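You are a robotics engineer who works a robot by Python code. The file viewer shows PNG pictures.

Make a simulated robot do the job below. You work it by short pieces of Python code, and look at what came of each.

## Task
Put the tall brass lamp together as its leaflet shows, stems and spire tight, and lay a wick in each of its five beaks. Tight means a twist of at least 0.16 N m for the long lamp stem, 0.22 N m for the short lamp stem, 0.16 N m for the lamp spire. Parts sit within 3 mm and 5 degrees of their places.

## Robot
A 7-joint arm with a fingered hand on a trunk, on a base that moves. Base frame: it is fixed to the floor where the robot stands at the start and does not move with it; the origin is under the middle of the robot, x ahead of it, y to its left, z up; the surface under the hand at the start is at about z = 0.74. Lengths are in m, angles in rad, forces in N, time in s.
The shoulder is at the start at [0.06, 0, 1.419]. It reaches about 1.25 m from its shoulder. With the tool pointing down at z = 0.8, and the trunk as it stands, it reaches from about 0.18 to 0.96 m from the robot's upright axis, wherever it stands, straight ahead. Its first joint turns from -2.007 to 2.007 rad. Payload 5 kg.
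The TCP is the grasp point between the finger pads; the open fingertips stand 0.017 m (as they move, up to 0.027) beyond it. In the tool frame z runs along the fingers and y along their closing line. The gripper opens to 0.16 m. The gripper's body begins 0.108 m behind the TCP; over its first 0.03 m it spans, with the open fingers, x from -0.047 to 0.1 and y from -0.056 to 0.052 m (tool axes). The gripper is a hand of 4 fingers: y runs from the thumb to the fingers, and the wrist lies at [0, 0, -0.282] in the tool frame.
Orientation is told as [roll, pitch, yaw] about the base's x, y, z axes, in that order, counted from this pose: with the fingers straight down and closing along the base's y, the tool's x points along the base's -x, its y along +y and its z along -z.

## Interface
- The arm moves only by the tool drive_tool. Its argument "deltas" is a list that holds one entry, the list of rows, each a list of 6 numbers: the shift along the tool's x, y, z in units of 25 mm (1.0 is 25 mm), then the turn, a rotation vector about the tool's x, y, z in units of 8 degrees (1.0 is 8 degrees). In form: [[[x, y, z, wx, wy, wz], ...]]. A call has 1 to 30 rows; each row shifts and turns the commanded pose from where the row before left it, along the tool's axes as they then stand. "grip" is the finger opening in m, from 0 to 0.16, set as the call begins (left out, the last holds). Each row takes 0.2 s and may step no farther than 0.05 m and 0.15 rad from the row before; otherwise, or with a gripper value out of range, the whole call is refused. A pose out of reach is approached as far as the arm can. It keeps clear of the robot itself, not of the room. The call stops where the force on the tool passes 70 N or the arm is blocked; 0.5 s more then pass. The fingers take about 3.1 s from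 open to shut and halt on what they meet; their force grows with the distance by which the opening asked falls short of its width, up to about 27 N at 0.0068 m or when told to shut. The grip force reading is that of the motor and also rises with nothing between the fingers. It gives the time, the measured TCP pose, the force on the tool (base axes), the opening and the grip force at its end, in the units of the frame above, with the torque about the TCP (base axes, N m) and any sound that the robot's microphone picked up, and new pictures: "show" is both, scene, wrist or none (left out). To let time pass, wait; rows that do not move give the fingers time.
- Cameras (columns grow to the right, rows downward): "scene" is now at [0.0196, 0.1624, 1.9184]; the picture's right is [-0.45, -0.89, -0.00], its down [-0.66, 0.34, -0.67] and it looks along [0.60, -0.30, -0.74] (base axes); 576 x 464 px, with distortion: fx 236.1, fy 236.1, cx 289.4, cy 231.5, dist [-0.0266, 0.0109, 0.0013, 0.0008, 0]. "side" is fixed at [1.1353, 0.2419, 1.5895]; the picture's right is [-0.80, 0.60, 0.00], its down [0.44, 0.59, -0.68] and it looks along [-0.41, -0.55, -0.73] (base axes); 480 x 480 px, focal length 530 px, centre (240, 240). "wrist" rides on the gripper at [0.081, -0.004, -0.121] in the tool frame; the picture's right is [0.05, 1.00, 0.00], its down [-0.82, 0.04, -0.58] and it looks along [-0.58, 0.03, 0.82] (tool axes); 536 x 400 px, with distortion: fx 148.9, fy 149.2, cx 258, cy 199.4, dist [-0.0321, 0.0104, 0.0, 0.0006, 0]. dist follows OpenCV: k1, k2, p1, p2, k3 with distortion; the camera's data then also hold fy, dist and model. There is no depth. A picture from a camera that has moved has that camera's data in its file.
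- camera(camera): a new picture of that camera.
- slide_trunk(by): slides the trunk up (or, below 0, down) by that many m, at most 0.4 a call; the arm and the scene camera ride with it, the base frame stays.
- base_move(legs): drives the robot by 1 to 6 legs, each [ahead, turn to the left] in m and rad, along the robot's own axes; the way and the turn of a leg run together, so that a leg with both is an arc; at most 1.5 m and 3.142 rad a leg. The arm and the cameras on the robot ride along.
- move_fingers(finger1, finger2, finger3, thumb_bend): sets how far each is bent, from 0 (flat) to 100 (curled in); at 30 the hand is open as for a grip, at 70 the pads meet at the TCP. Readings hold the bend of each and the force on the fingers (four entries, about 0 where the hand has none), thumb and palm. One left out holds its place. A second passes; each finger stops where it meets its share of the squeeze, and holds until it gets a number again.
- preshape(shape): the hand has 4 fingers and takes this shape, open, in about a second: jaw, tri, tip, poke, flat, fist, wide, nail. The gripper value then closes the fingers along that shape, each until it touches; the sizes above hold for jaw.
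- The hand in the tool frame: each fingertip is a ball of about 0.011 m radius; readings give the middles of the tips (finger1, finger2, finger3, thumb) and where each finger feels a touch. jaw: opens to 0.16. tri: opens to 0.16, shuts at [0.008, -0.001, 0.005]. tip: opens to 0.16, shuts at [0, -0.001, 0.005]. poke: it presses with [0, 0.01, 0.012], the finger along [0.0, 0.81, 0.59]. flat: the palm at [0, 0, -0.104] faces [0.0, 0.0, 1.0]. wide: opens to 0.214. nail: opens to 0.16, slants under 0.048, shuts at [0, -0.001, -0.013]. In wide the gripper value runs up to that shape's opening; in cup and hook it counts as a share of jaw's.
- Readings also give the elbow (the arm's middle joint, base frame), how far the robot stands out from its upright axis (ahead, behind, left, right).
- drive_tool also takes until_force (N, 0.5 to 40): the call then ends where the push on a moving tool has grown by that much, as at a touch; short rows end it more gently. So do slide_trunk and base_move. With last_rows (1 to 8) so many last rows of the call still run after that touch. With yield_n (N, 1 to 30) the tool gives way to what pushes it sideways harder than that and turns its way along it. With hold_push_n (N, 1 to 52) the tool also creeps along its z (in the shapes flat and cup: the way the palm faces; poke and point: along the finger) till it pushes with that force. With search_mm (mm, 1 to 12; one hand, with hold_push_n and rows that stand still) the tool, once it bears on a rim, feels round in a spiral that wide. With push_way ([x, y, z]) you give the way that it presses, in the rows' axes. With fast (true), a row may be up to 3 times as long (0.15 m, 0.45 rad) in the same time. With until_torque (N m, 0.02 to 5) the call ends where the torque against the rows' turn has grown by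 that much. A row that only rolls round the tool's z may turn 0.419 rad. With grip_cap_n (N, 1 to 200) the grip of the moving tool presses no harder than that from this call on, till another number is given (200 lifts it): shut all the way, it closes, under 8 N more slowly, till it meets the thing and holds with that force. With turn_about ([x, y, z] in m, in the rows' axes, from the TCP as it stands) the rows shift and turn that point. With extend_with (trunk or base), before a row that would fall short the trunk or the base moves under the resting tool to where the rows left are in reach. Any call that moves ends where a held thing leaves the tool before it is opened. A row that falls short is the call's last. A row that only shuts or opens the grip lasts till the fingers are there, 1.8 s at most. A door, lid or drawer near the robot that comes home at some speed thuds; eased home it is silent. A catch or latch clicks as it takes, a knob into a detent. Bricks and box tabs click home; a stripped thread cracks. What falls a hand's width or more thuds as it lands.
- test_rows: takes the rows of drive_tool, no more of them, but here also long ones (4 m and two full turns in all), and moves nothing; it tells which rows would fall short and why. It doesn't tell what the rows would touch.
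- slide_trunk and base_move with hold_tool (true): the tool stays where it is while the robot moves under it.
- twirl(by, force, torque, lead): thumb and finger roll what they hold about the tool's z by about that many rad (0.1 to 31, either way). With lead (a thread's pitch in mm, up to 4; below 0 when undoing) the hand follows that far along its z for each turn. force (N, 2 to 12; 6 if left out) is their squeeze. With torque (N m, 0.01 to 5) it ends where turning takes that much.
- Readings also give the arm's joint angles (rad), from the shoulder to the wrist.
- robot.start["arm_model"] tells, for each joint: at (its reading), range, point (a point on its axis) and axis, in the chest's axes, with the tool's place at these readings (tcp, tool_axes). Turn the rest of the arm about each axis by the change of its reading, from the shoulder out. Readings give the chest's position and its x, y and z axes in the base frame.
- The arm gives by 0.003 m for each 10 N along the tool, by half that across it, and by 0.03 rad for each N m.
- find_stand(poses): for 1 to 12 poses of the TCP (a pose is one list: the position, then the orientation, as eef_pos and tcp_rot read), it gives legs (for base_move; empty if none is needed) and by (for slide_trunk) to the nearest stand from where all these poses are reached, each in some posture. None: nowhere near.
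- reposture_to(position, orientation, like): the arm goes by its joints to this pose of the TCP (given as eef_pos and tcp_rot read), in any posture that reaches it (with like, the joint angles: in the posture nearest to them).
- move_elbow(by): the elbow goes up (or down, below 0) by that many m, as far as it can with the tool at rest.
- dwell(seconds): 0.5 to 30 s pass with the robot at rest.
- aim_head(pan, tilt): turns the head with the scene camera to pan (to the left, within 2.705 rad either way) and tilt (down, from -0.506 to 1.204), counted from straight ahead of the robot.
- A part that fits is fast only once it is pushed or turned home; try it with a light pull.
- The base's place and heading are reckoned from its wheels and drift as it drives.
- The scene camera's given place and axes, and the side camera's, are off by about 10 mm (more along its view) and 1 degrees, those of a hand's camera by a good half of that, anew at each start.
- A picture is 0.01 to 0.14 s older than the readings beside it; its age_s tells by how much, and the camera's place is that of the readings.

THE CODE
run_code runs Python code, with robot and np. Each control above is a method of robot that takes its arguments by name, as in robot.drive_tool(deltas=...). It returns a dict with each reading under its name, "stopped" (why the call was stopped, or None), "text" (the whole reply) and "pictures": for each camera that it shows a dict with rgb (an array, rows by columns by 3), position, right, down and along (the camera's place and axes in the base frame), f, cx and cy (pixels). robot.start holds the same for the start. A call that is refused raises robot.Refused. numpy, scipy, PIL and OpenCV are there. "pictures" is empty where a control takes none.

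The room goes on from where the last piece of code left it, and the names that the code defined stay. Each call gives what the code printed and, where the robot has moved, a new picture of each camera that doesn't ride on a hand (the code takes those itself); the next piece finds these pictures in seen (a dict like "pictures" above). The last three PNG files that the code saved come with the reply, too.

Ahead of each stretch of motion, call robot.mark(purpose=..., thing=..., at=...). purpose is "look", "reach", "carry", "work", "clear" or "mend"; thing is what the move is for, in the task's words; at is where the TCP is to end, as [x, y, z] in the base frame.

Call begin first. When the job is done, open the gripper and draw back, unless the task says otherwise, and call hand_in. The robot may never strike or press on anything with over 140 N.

Request:
begin()

```text
The code runs in /workdir/runs/start0.
time_s: 0.0
eef_pos: [0.438, -0.6037, 1.0009]
tcp_rot: [-0.001, -0.001, -0.002]
ft_force: [0.7, 0.1, -0.7]
ft_torque: [0.01, -0.01, 0.0]
width: 0.16
finger_force: 0.1
shape: jaw
bend: [30.0, 30.0, 30.0, 30.0]
finger forces: [0.0, 0.0, 0.0, 0.0, 0.1, 0.0]
fingertips: [[0.0299, 0.0894, 0.0072], [0.0001, 0.0896, 0.0069], [-0.0301, 0.0897, 0.0072], [-0.0002, -0.0923, 0.0043]]
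joint angles: [1.166, 1.002, 0.218, 1.62, -0.353, 0.559, -2.314]
elbow: [0.2411, -0.4061, 1.6526]
trunk travel left (down, up): [-0.774, 0.216]
robot x, y, heading: [0.0007, 0.0002, 0.0]
stands out: [0.507, 0.31, 0.35, 0.712]
chest position: [0.0011, 0.0004, 1.4194]
chest axes: [[1.0, 0.0, -0.0001], [0.0, 1.0, 0.0002], [0.0001, -0.0002, 1.0]]
head pan, tilt: [-0.469, 0.833]
at 0 s; pictures: scene, side
```

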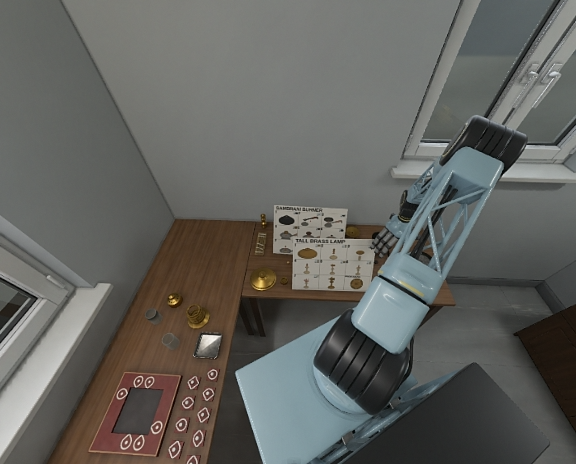

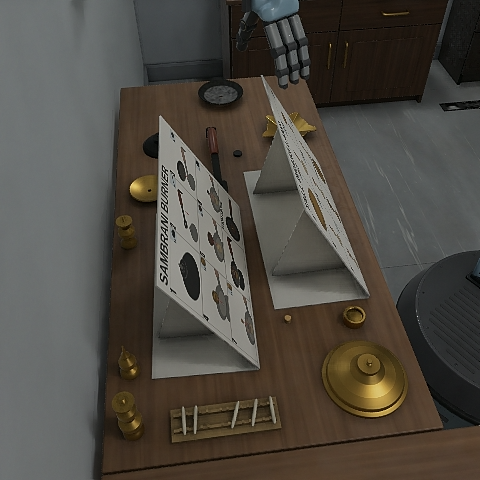

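```python
from PIL import Image
import cv2, json
print({k:v for k,v in robot.start.items() if k not in ('pictures','text')})
for k,p in robot.start['pictures'].items():
    print(k,{a:b for a,b in p.items() if a!='rgb'})
def crop(p,x0,y0,x1,y1,s,name):
    im=Image.fromarray(p['rgb'] if isinstance(p,dict) else p).crop((x0,y0,x1,y1)).resize((int((x1-x0)*s),int((y1-y0)*s)),Image.BICUBIC)
    im.save(name)
P0=robot.start['pictures']
crop(P0['scene'],240,190,400,310,7,'a.png')
crop(P0['side'],80,60,440,480,2.5,'b.png')
w=robot.camera(camera='wrist')
print(w.keys())
crop(w['pictures']['wrist'],0,0,536,400,2,'c.png')
```

```text
{'stopped': None, 'time_s': 0.0, 'eef_pos': [0.438, -0.6037, 1.0009], 'tcp_rot': [-0.001, -0.001, -0.002], 'ft_force': [0.7, 0.1, -0.7], 'ft_torque': [0.01, -0.01, 0.0], 'width': 0.16, 'finger_force': 0.1, 'shape': 'jaw', 'bend': [30.0, 30.0, 30.0, 30.0], 'finger forces': [0.0, 0.0, 0.0, 0.0, 0.1, 0.0], 'fingertips': [[0.0299, 0.0894, 0.0072], [0.0001, 0.0896, 0.0069], [-0.0301, 0.0897, 0.0072], [-0.0002, -0.0923, 0.0043]], 'joint angles': [1.166, 1.002, 0.218, 1.62, -0.353, 0.559, -2.314], 'elbow': [0.2411, -0.4061, 1.6526], 'trunk travel left (down, up)': [-0.774, 0.216], 'robot x, y, heading': [0.0007, 0.0002, 0.0], 'stands out': [0.507, 0.31, 0.35, 0.712], 'chest position': [0.0011, 0.0004, 1.4194], 'chest axes': [[1.0, 0.0, -0.0001], [0.0, 1.0, 0.0002], [0.0001, -0.0002, 1.0]], 'head pan, tilt': [-0.469, 0.833], 'arm_model': {'at': [1.16588, 1.00217, 0.21904, 1.62001, -0.35238, 0.55851, -2.31518], 'range': [[-1.95477, 1.95477], [-0.31416, 2.70526], [-2.56563, 2.56563], [0.03491, 2.56563], [-2.86234, 2.86234], [-2.00713, 2.00713], [-3.00197, 3.00197]], 'point': [[0.0599, 0.0003, -0.0999], [0.0599, 0.0003, 0.0001], [0.1096, -0.1157, 0.0807], [0.2431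, -0.4035, 0.2334], [0.3158, -0.4907, 0.1299], [0.438, -0.6032, -0.1358], [0.438, -0.6032, -0.2058]], 'axis': [[0.0001, -0.0002, -1.0], [0.9192, 0.3939, 0.0], [0.3319, -0.7744, 0.5387], [0.8511, 0.492, 0.183], [0.3899, -0.3591, -0.8479], [0.6776, 0.7355, 0.0001], [0.0003, -0.0001, -1.0]], 'slides': [False, False, False, False, False, False, False], 'tcp': [0.4381, -0.6032, -0.4175], 'tool_axes': [[-1.0, 0.0001, -0.0003], [0.0001, 1.0, -0.0001], [0.0003, -0.0001, -1.0]]}}
scene {'position': array([0.0196, 0.1624, 1.9184]), 'right': array([-4.529e-01, -8.916e-01, -1.000e-04]), 'down': array([-0.6597,  0.3352, -0.6727]), 'along': array([ 0.5998, -0.3045, -0.7399]), 'f': 236.1, 'cx': 289.4, 'cy': 231.5, 'fy': 236.1, 'dist': array([-0.0266,  0.0109,  0.0013,  0.0008,  0.    ]), 'model': 'radial', 'age_s': 0.021}
wrist {'position': array([ 0.3565, -0.608 ,  1.1231]), 'right': array([-5.060e-02,  9.988e-01, -7.000e-04]), 'down': array([0.8152, 0.0416, 0.5777]), 'along': array([ 0.577 ,  0.0287, -0.8162]), 'f': 148.9, 'cx': 258.0, 'cy': 199.4, 'fy': 149.2, 'dist': array([-0.0321,  0.0104,  0.    ,  0.0006,  0.    ]), 'model': 'radial', 'age_s': 0.029}
side {'position': array([1.1353, 0.2419, 1.5895]), 'right': array([-0.7999,  0.6001,  0.    ]), 'down': array([ 0.439 ,  0.5851, -0.6818]), 'along': array([-0.4092, -0.5454, -0.7315]), 'f': 530.3, 'cx': 240.0, 'cy': 240.0, 'age_s': 0.058}
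dict_keys(['stopped', 'text', 'taken', 'pictures'])
at 0 s; pictures: a.png, b.png, c.png
```

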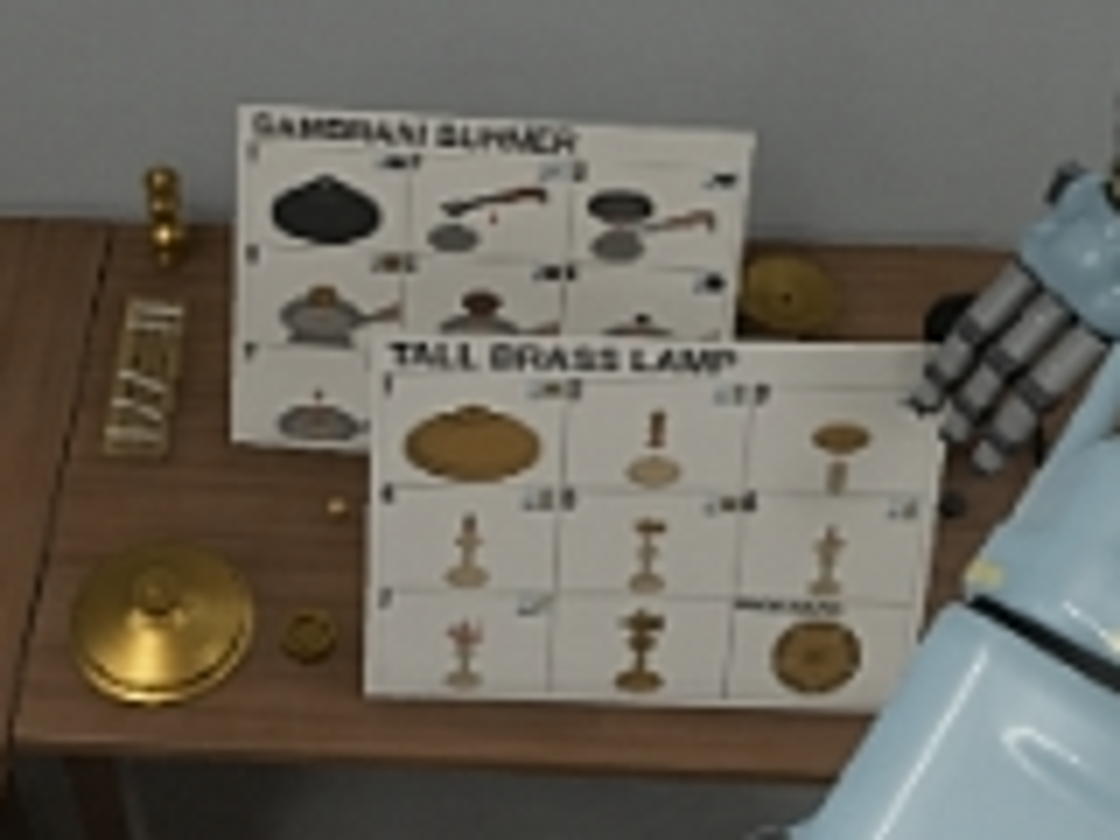

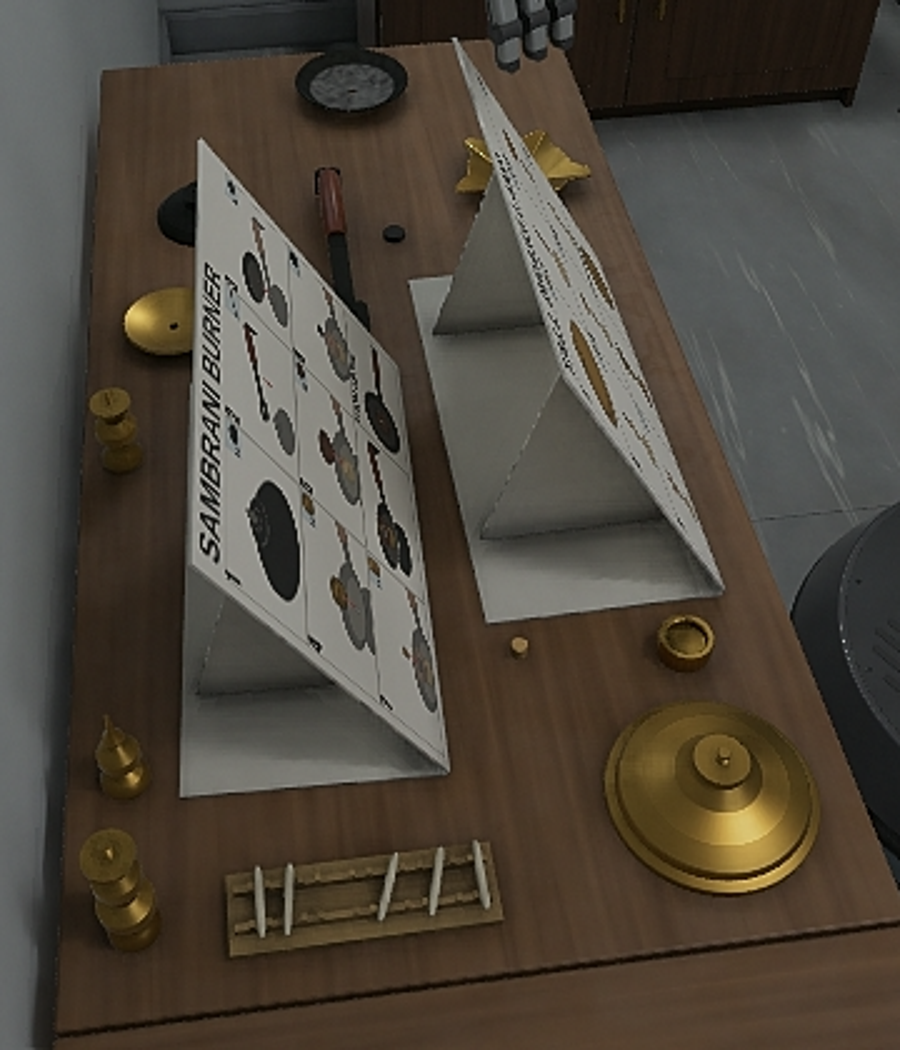

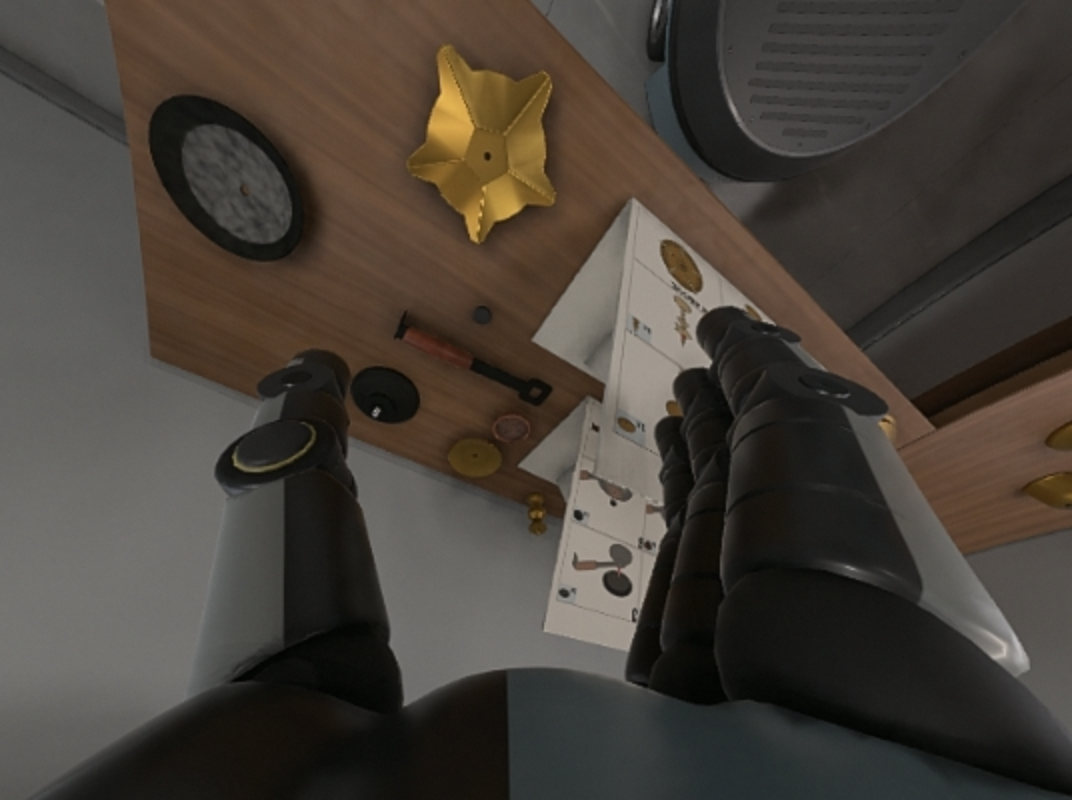

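```python
from scipy.spatial.transform import Rotation as Rot
np.set_printoptions(precision=4,suppress=True,linewidth=160)
def K(p): return np.array([[p['f'],0,p['cx']],[0,p.get('fy',p['f']),p['cy']],[0,0,1.]])
def D(p): return np.array(p.get('dist',np.zeros(5)),float)
def Rc(p): return np.array([p['right'],p['down'],p['along']],float).T
def ray(p,u,v):
    x=cv2.undistortPointsIter(np.array([[[u,v]]],float),K(p),D(p),None,None,(cv2.TERM_CRITERIA_COUNT|cv2.TERM_CRITERIA_EPS,100,1e-10))[0,0]
    d=Rc(p)@np.array([x[0],x[1],1]); return d/np.linalg.norm(d)
def onz(p,u,v,z):
    d=ray(p,u,v); o=np.array(p['position']); return o+d*(z-o[2])/d[2]
def proj(p,X):
    X=np.atleast_2d(X).astype(float); Y=(X-np.array(p['position']))@Rc(p)
    return cv2.projectPoints(Y,np.zeros(3),np.zeros(3),K(p),D(p))[0][:,0,:]
def tri(obs):
    A=np.zeros((3,3));b=np.zeros(3)
    for p,u,v in obs:
        d=ray(p,u,v);M=np.eye(3)-np.outer(d,d);A+=M;b+=M@np.array(p['position'])
    X=np.linalg.solve(A,b)
    return X,[np.round(proj(p,X)[0]-[u,v],1) for p,u,v in obs]
S=P0['side'];C=P0['scene'];W0=w['pictures']['wrist']
def sb(x,y): return (80+x/2.5-.5,60+y/2.5-.5)
def ca(x,y): return (240+x/7-.5,190+y/7-.5)
for n,s,c in [('foot top',(722,757),(155,583)),('lamp leaflet BL',(722,592),(365,695)),('lamp leaflet TL',(563,378),(370,338)),('lamp TR',(455,38),(950,343)),('samb TL',(190,567),(238,103)),('samb TR',(200,139),(756,131)),('samb BL',(449,770),(231,441)),('pellet',(519,645),(336,505)),('cup',(686,634),(308,632)),('stem top',(108,852),(162,178)),('tray c1',(502,920),(103,455)),('tray c2',(230,955),(130,295))]:
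    print(n,tri([(S,*sb(*s)),(C,*ca(*c))]))
for n,s in [('foot',(712,795)),('stemA',(133,930)),('spire',(126,780)),('stemB',(122,460)),('dish',(174,326)),('table c1',(55,1030)),('c2',(900,922)),('c3',(102,70)),('c4',(560,38)),('lampback',(487,623)),('lampback2',(410,280)),('sambback',(181,797))]:
    print(n,onz(S,*sb(*s),0.74))
print('bowl',onz(W0,487/2,156/2,0.745), 'dish',onz(W0,475/2,456/2,.745),'stemB',onz(W0,535/2,498/2,.74))
def topdown(p,x0,x1,y0,y1,z,res):
    xs=np.arange(x1,x0,-res);ys=np.arange(y1,y0,-res)
    X,Y=np.meshgrid(xs,ys,indexing='ij')
    uv=proj(p,np.c_[X.ravel(),Y.ravel(),np.full(X.size,z)]).reshape(*X.shape,2).astype(np.float32)
    return cv2.remap(p['rgb'],uv[...,0],uv[...,1],cv2.INTER_CUBIC)
crop(S,95,200,175,290,10,'a.png')
crop(S,100,330,300,460,6,'b.png')
crop(C,285,232,385,298,12,'c.png')
```

```text
foot top (array([ 0.7026, -0.0024,  0.8231]), [array([-6.8, -6.9]), array([-2.4,  1.6])])
lamp leaflet BL (array([ 0.5684, -0.1172,  0.7717]), [array([-5.3, -5.3]), array([-2.1,  1.7])])
lamp leaflet TL (array([ 0.6966, -0.188 ,  1.0194]), [array([-5.4, -6.1]), array([-1.8,  1.9])])
lamp TR (array([ 0.4986, -0.5468,  1.0256]), [array([-4.2, -6. ]), array([-1.7,  2.5])])
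samb TL (array([ 0.9614, -0.202 ,  1.0232]), [array([-8.3, -9.8]), array([-2. ,  2.4])])
samb TR (array([ 0.7416, -0.5572,  1.0219]), [array([-5.7, -7.9]), array([-1.7,  2.8])])
samb BL (array([ 0.8333, -0.1231,  0.7755]), [array([-6.1, -6.9]), array([-2. ,  1.7])])
pellet (array([ 0.7293, -0.1719,  0.7799]), [array([-5.9, -6.5]), array([-2.1,  1.9])])
cup (array([ 0.629 , -0.0989,  0.7879]), [array([-5.4, -5.5]), array([-2. ,  1.6])])
stem top (array([ 1.0613, -0.1615,  0.8729]), [array([-7.9, -9.6]), array([-2.1,  2. ])])
tray c1 (array([ 0.8719, -0.0195,  0.7739]), [array([-6.6, -7.5]), array([-2.1,  1.5])])
tray c2 (array([ 1.0236, -0.1043,  0.7822]), [array([-7.6, -9.4]), array([-2.2,  1.8])])
foot [0.6837 0.0052 0.74  ]
stemA [ 1.0581 -0.1539  0.74  ]
spire [ 1.0086 -0.2532  0.74  ]
stemB [ 0.8608 -0.529   0.74  ]
dish [ 0.736 -0.654  0.74 ]
table c1 [ 1.1282 -0.1268  0.74  ]
c2 [0.6517 0.1443 0.74  ]
c3 [ 0.5722 -1.1053  0.74  ]
c4 [ 0.0847 -0.8318  0.74  ]
lampback [ 0.7166 -0.2045  0.74  ]
lampback2 [ 0.5132 -0.5727  0.74  ]
sambback [ 0.9841 -0.2182  0.74  ]
bowl [ 0.3293 -0.6387  0.745 ] dish [ 0.7536 -0.6622  0.745 ] stemB [ 0.8761 -0.5426  0.74  ]
at 0 s; pictures: a.png, b.png, c.png
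```

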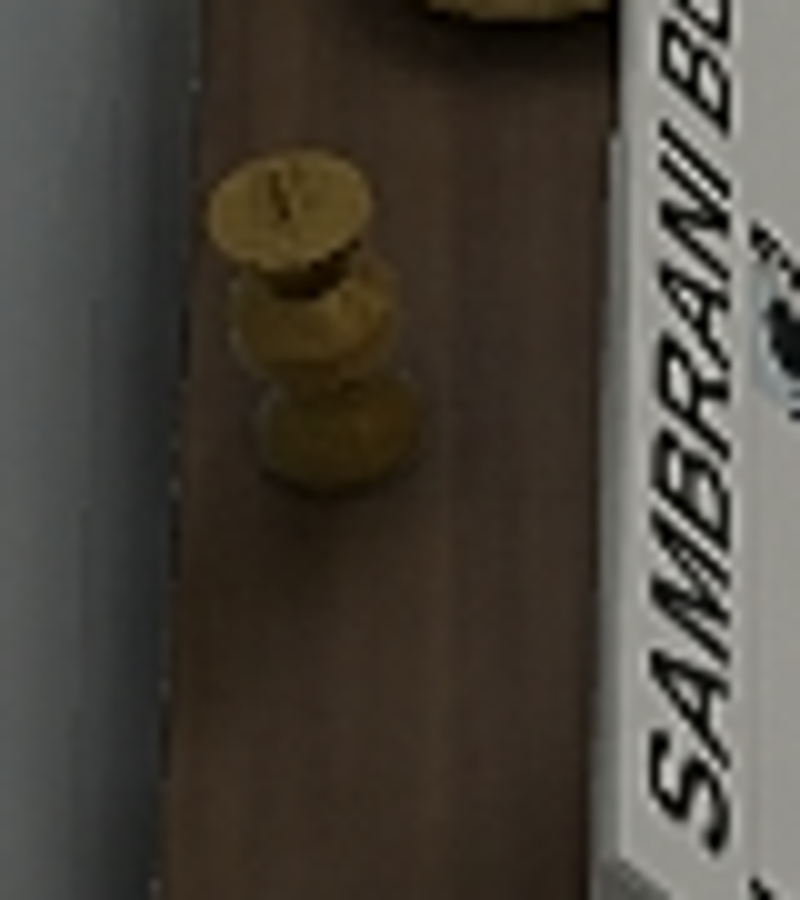

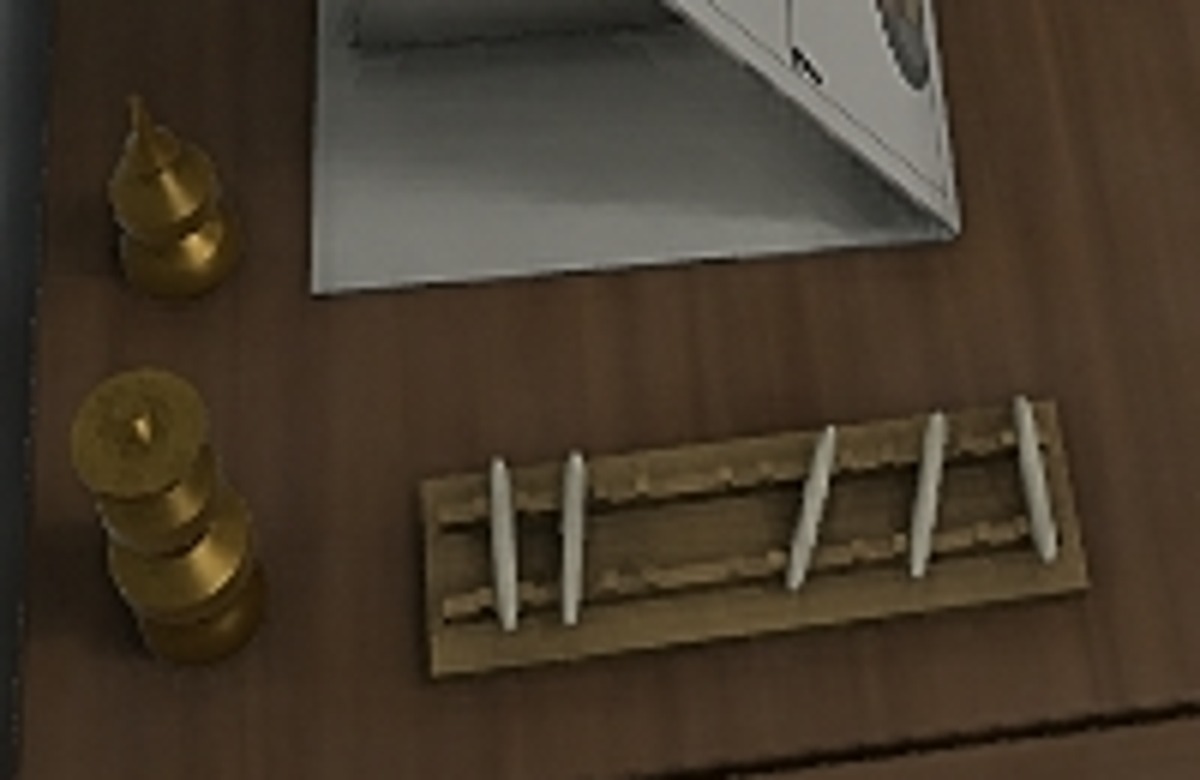

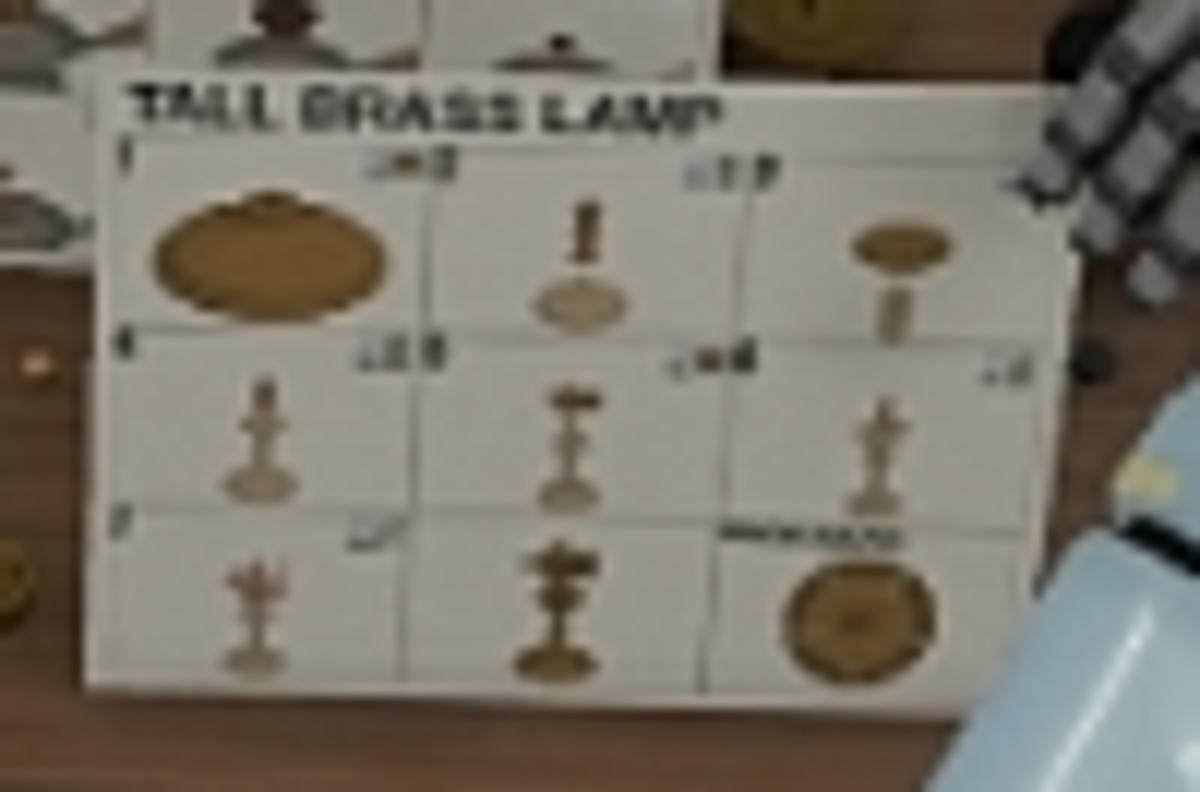

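```python
th=-0.517
def uvz(X):
    X=np.asarray(X,float);c,s=np.cos(th),np.sin(th)
    return np.stack([c*X[...,0]+s*X[...,1],-s*X[...,0]+c*X[...,1],X[...,2]],-1)
def xyz(U):
    U=np.asarray(U,float);c,s=np.cos(th),np.sin(th)
    return np.stack([c*U[...,0]-s*U[...,1],s*U[...,0]+c*U[...,1],U[...,2]],-1)
def gam(a,g=0.6): return (255*(a/255.)**g).astype(np.uint8)
crop(gam(W0['rgb']),0,0,200,200,5,'a.png')
crop(gam(S['rgb']),0,0,480,480,2.2,'b.png')
crop(gam(C['rgb']),0,0,576,464,2,'c.png')
```

```text
at 0 s; pictures: a.png, b.png, c.png
```

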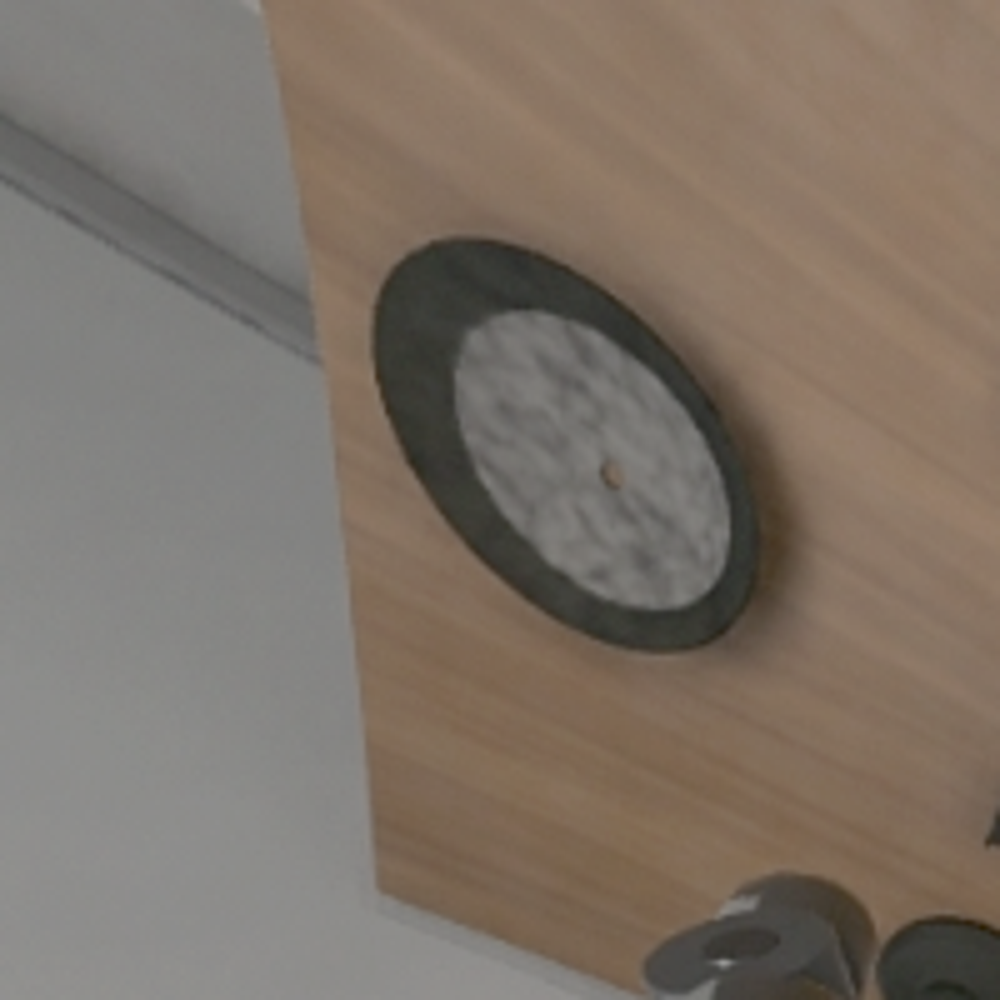

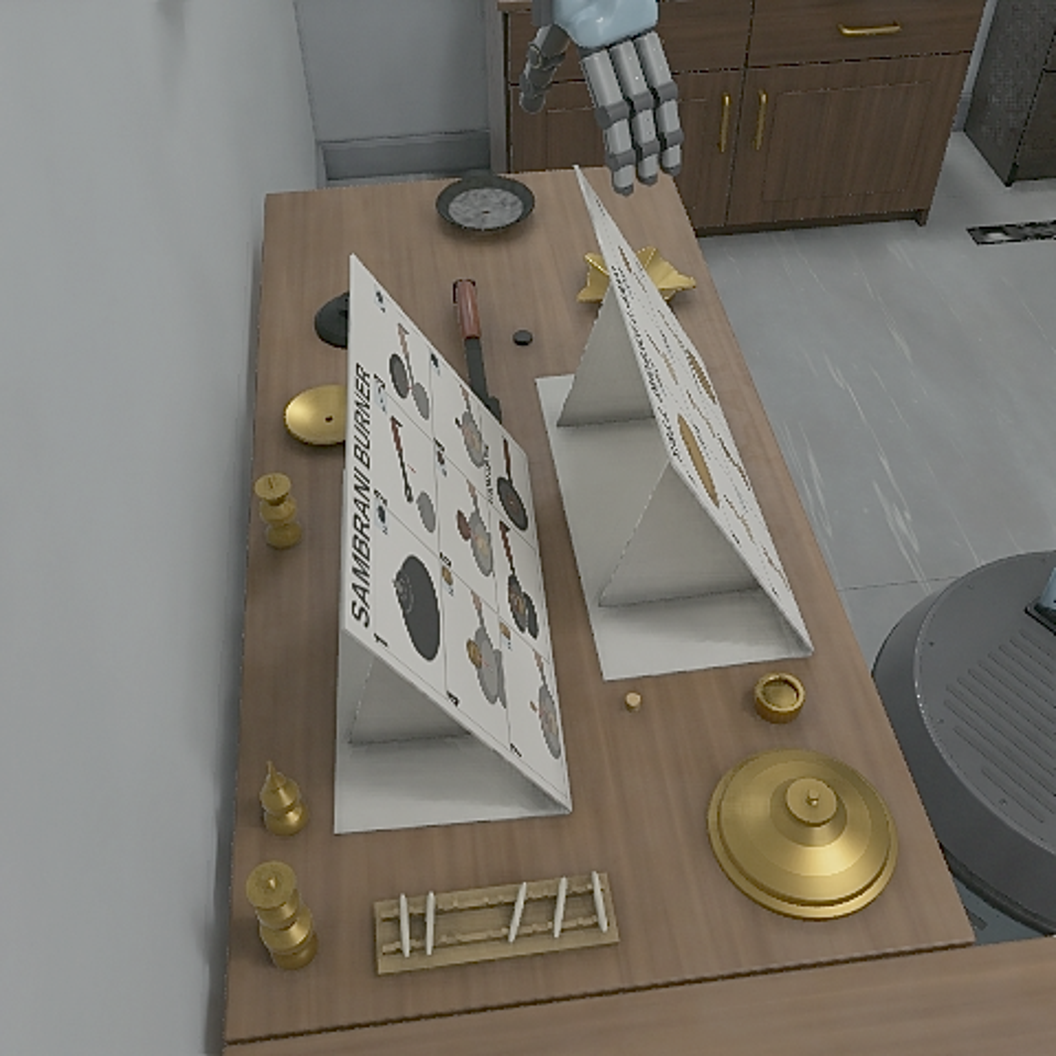

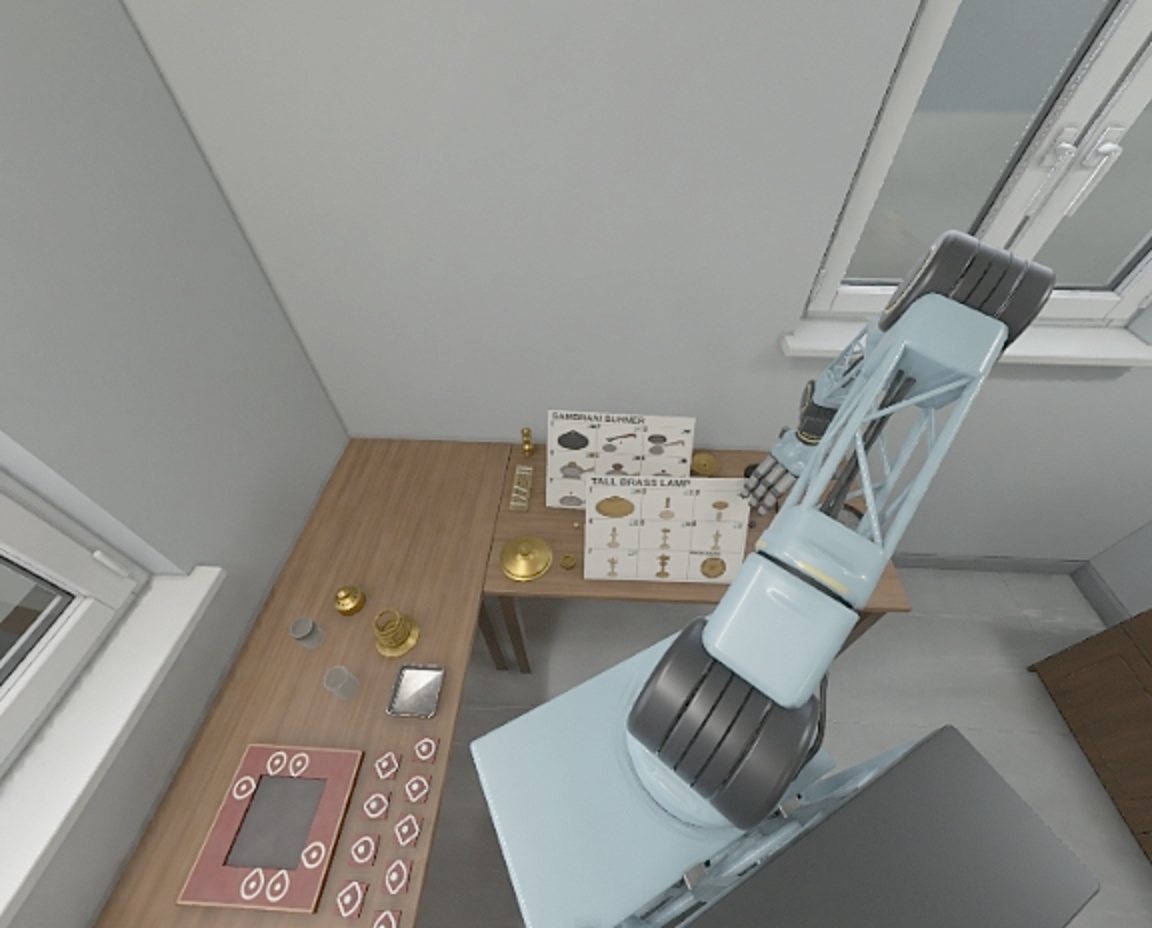

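```python
for n,(u,v,z) in {'sk b':(0,23,0),'sk b2':(62.4,60.4,0),'sk t':(0,36,.09),'sk t2':(64,73,.09),'corner':(75.3,177.5,.74),'edge':(52,0,.74),'be':(128,199,.74)}.items():
    print(n,uvz(onz(W0,u-.5,v-.5,z)))
R0=np.diag([-1.,1,-1])
def Rof(r): return Rot.from_euler('xyz',r['tcp_rot']).as_matrix()@R0
st=robot.start
tips=np.array(st['eef_pos'])+np.array(st['fingertips'])@Rof(st).T
def ann(p,box,s,pts,name,g=0.7,grid=10):
    x0,y0,x1,y1=box
    rgb=p['rgb'] if isinstance(p,dict) else p
    im=cv2.resize(gam(rgb,g)[y0:y1,x0:x1],None,fx=s,fy=s,interpolation=cv2.INTER_CUBIC).copy()
    if grid:
        for x in range((x0//grid+1)*grid,x1,grid):
            X=int((x-x0+.5)*s);cv2.line(im,(X,0),(X,8),(0,255,255),1);cv2.putText(im,str(x),(X-12,20),0,.38,(0,255,255),1)
        for y in range((y0//grid+1)*grid,y1,grid):
            Y=int((y-y0+.5)*s);cv2.line(im,(0,Y),(8,Y),(0,255,255),1);cv2.putText(im,str(y),(10,Y+4),0,.38,(0,255,255),1)
    if pts is not None:
        for u,v in pts:
            if np.isfinite(u) and abs(u)<5000 and abs(v)<5000: cv2.circle(im,(int(round((u-x0+.5)*s)),int(round((v-y0+.5)*s))),2,(255,0,0),-1)
    if name: Image.fromarray(im).save(name)
    return im
ann(S,(220,0,340,100),9,proj(S,tips),'a.png')
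ann(C,(350,200,420,270),14,proj(C,tips),'b.png')
ann(W0,(100,80,460,340),3,proj(W0,tips),'c.png',grid=20)
```

```text
sk b [ 1.0691 -1.5712  0.    ]
sk b2 [ 1.067  -1.3681  0.    ]
sk t [ 1.0879 -1.4907  0.09  ]
sk t2 [ 1.0876 -1.288   0.09  ]
corner [ 1.06   -0.7013  0.74  ]
edge [ 0.6871 -0.6973  0.74  ]
be [ 1.0614 -0.5615  0.74  ]
at 0 s; pictures: a.png, b.png, c.png
```

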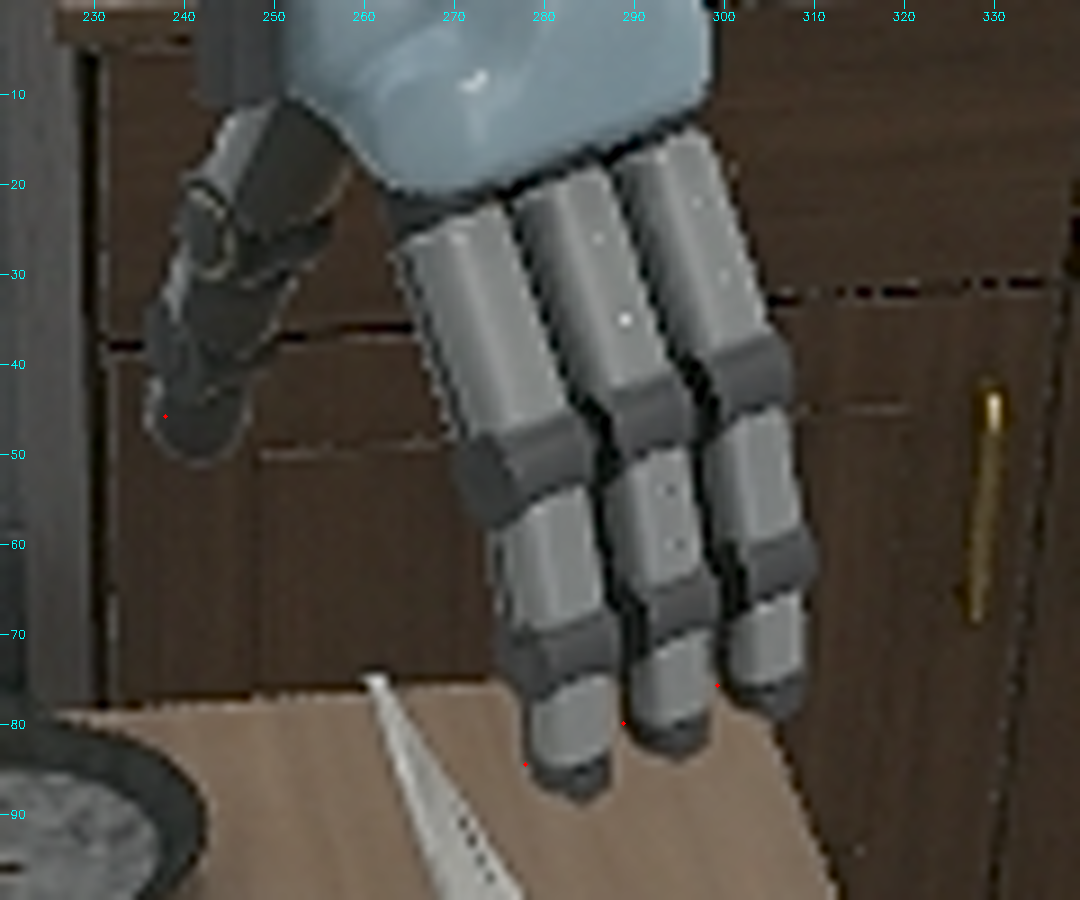

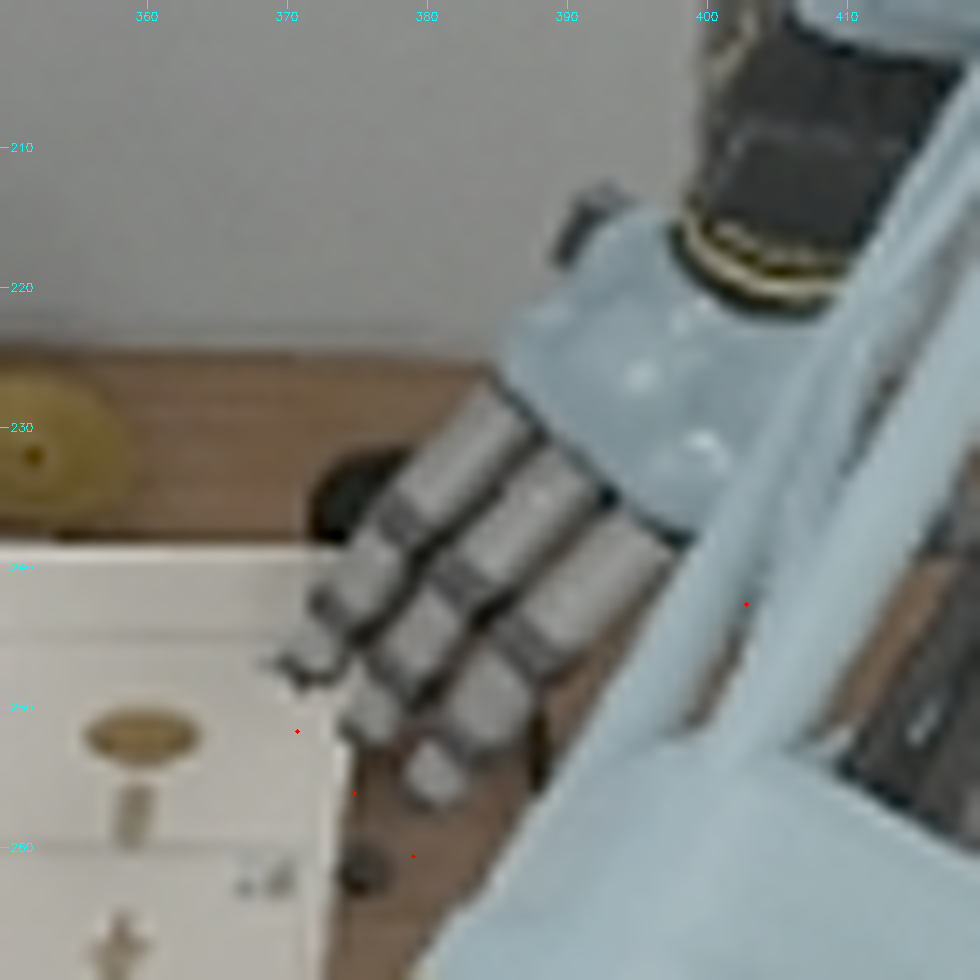

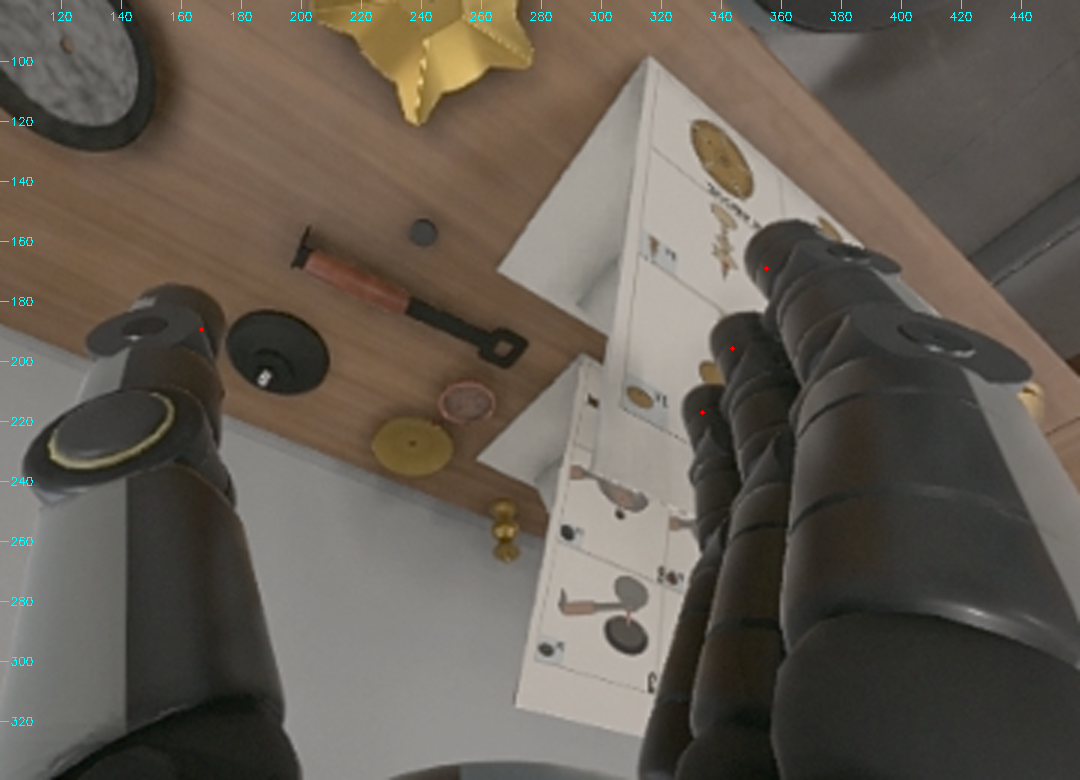

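```python
ann(S,(110,65,330,260),5,None,'a.png')
ann(W0,(170,10,340,180),6,None,'b.png')
ann(W0,(170,170,340,330),6,None,'c.png')
```

```text
at 0 s; pictures: a.png, b.png, c.png
```

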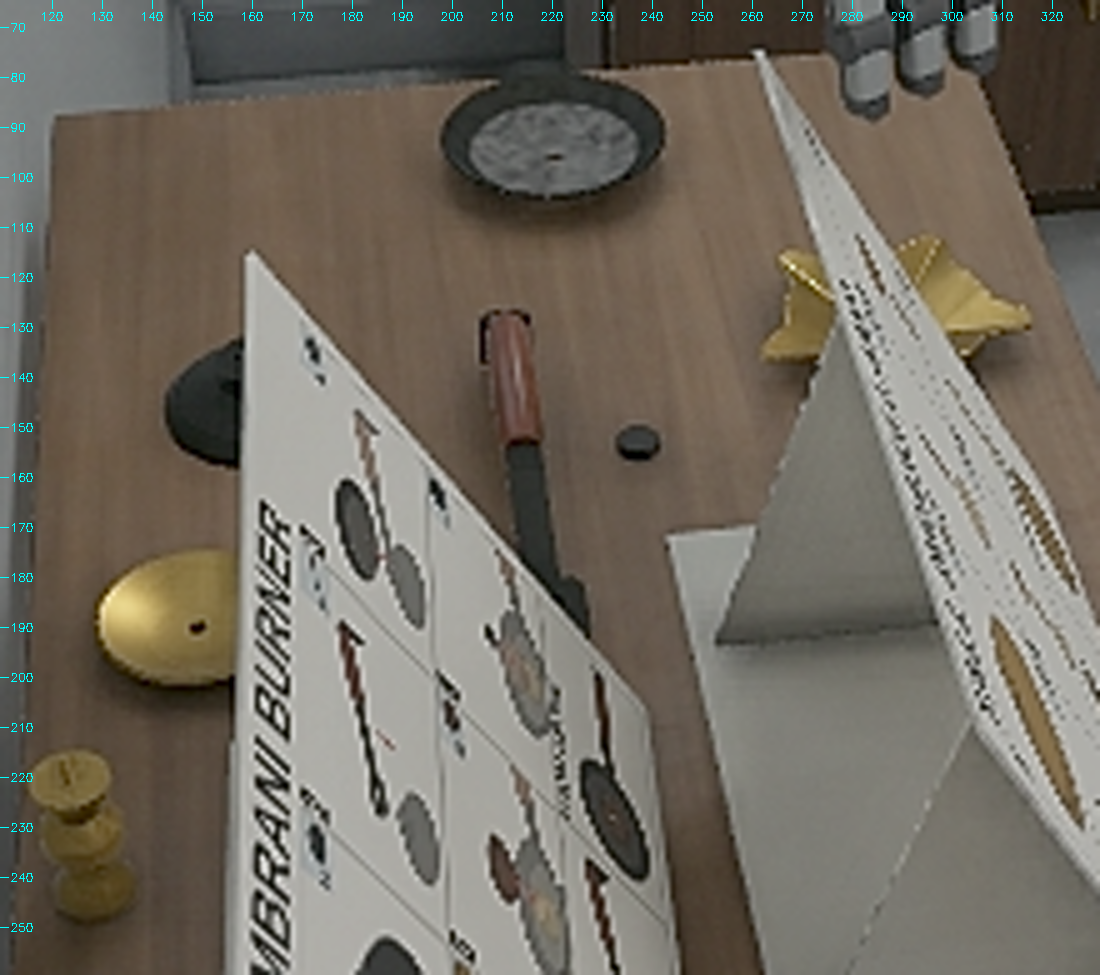

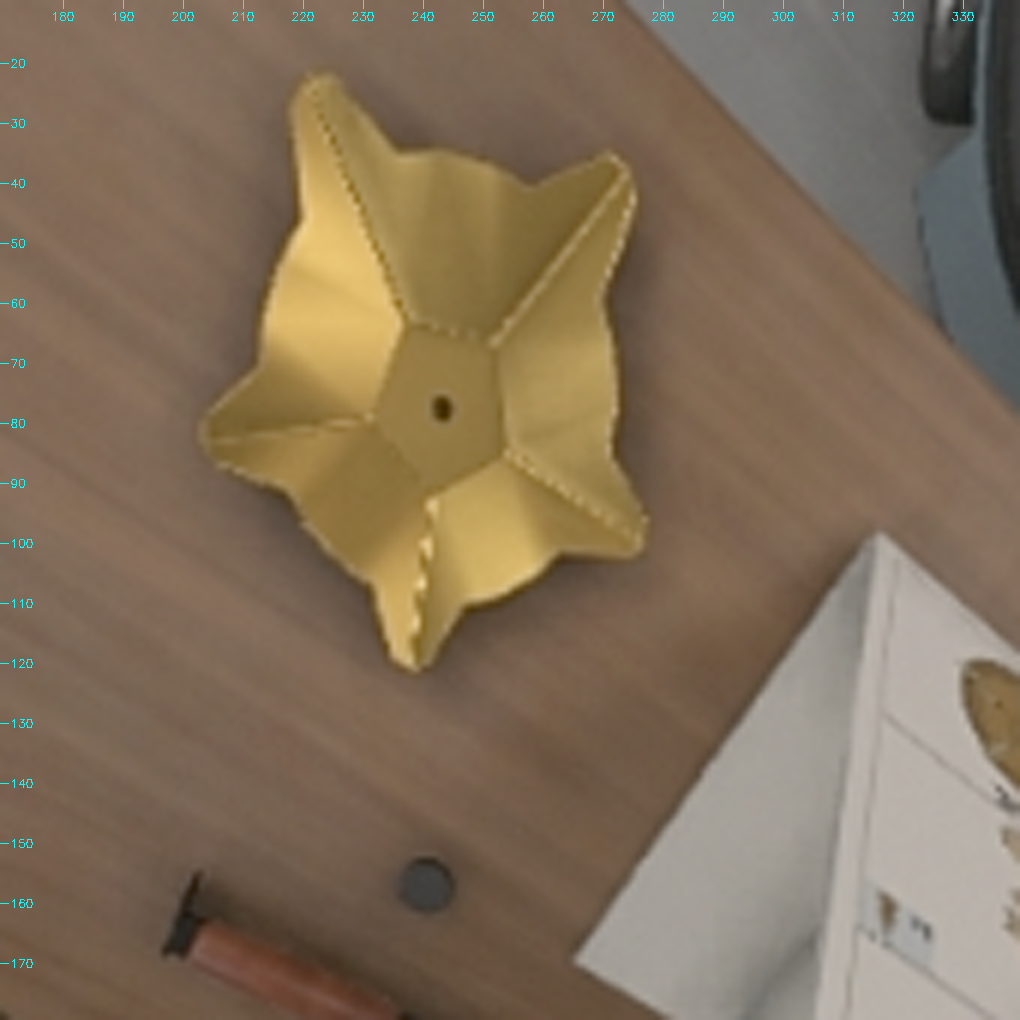

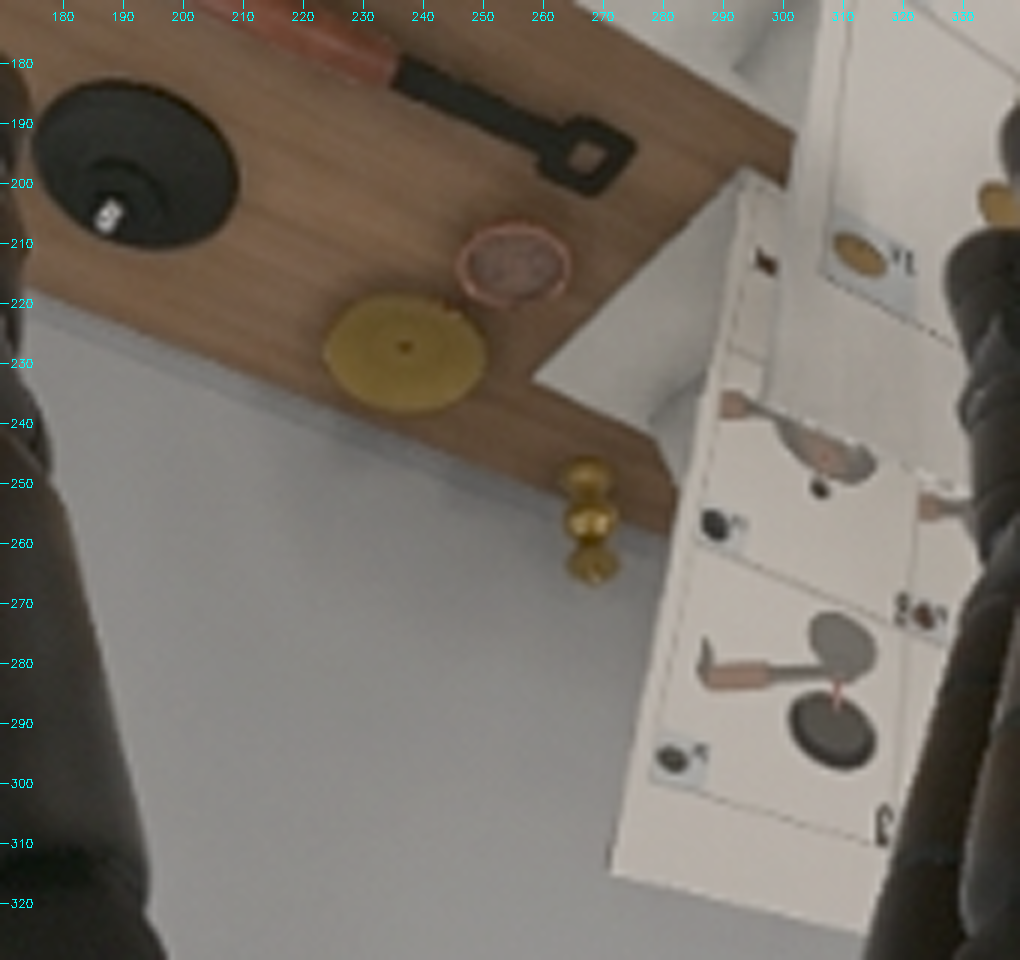

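```python
ann(S,(95,270,275,480),5,None,'a.png')
ann(S,(260,260,460,440),5,None,'b.png')
ann(C,(235,195,365,305),8,None,'c.png')
```

```text
at 0 s; pictures: a.png, b.png, c.png
```

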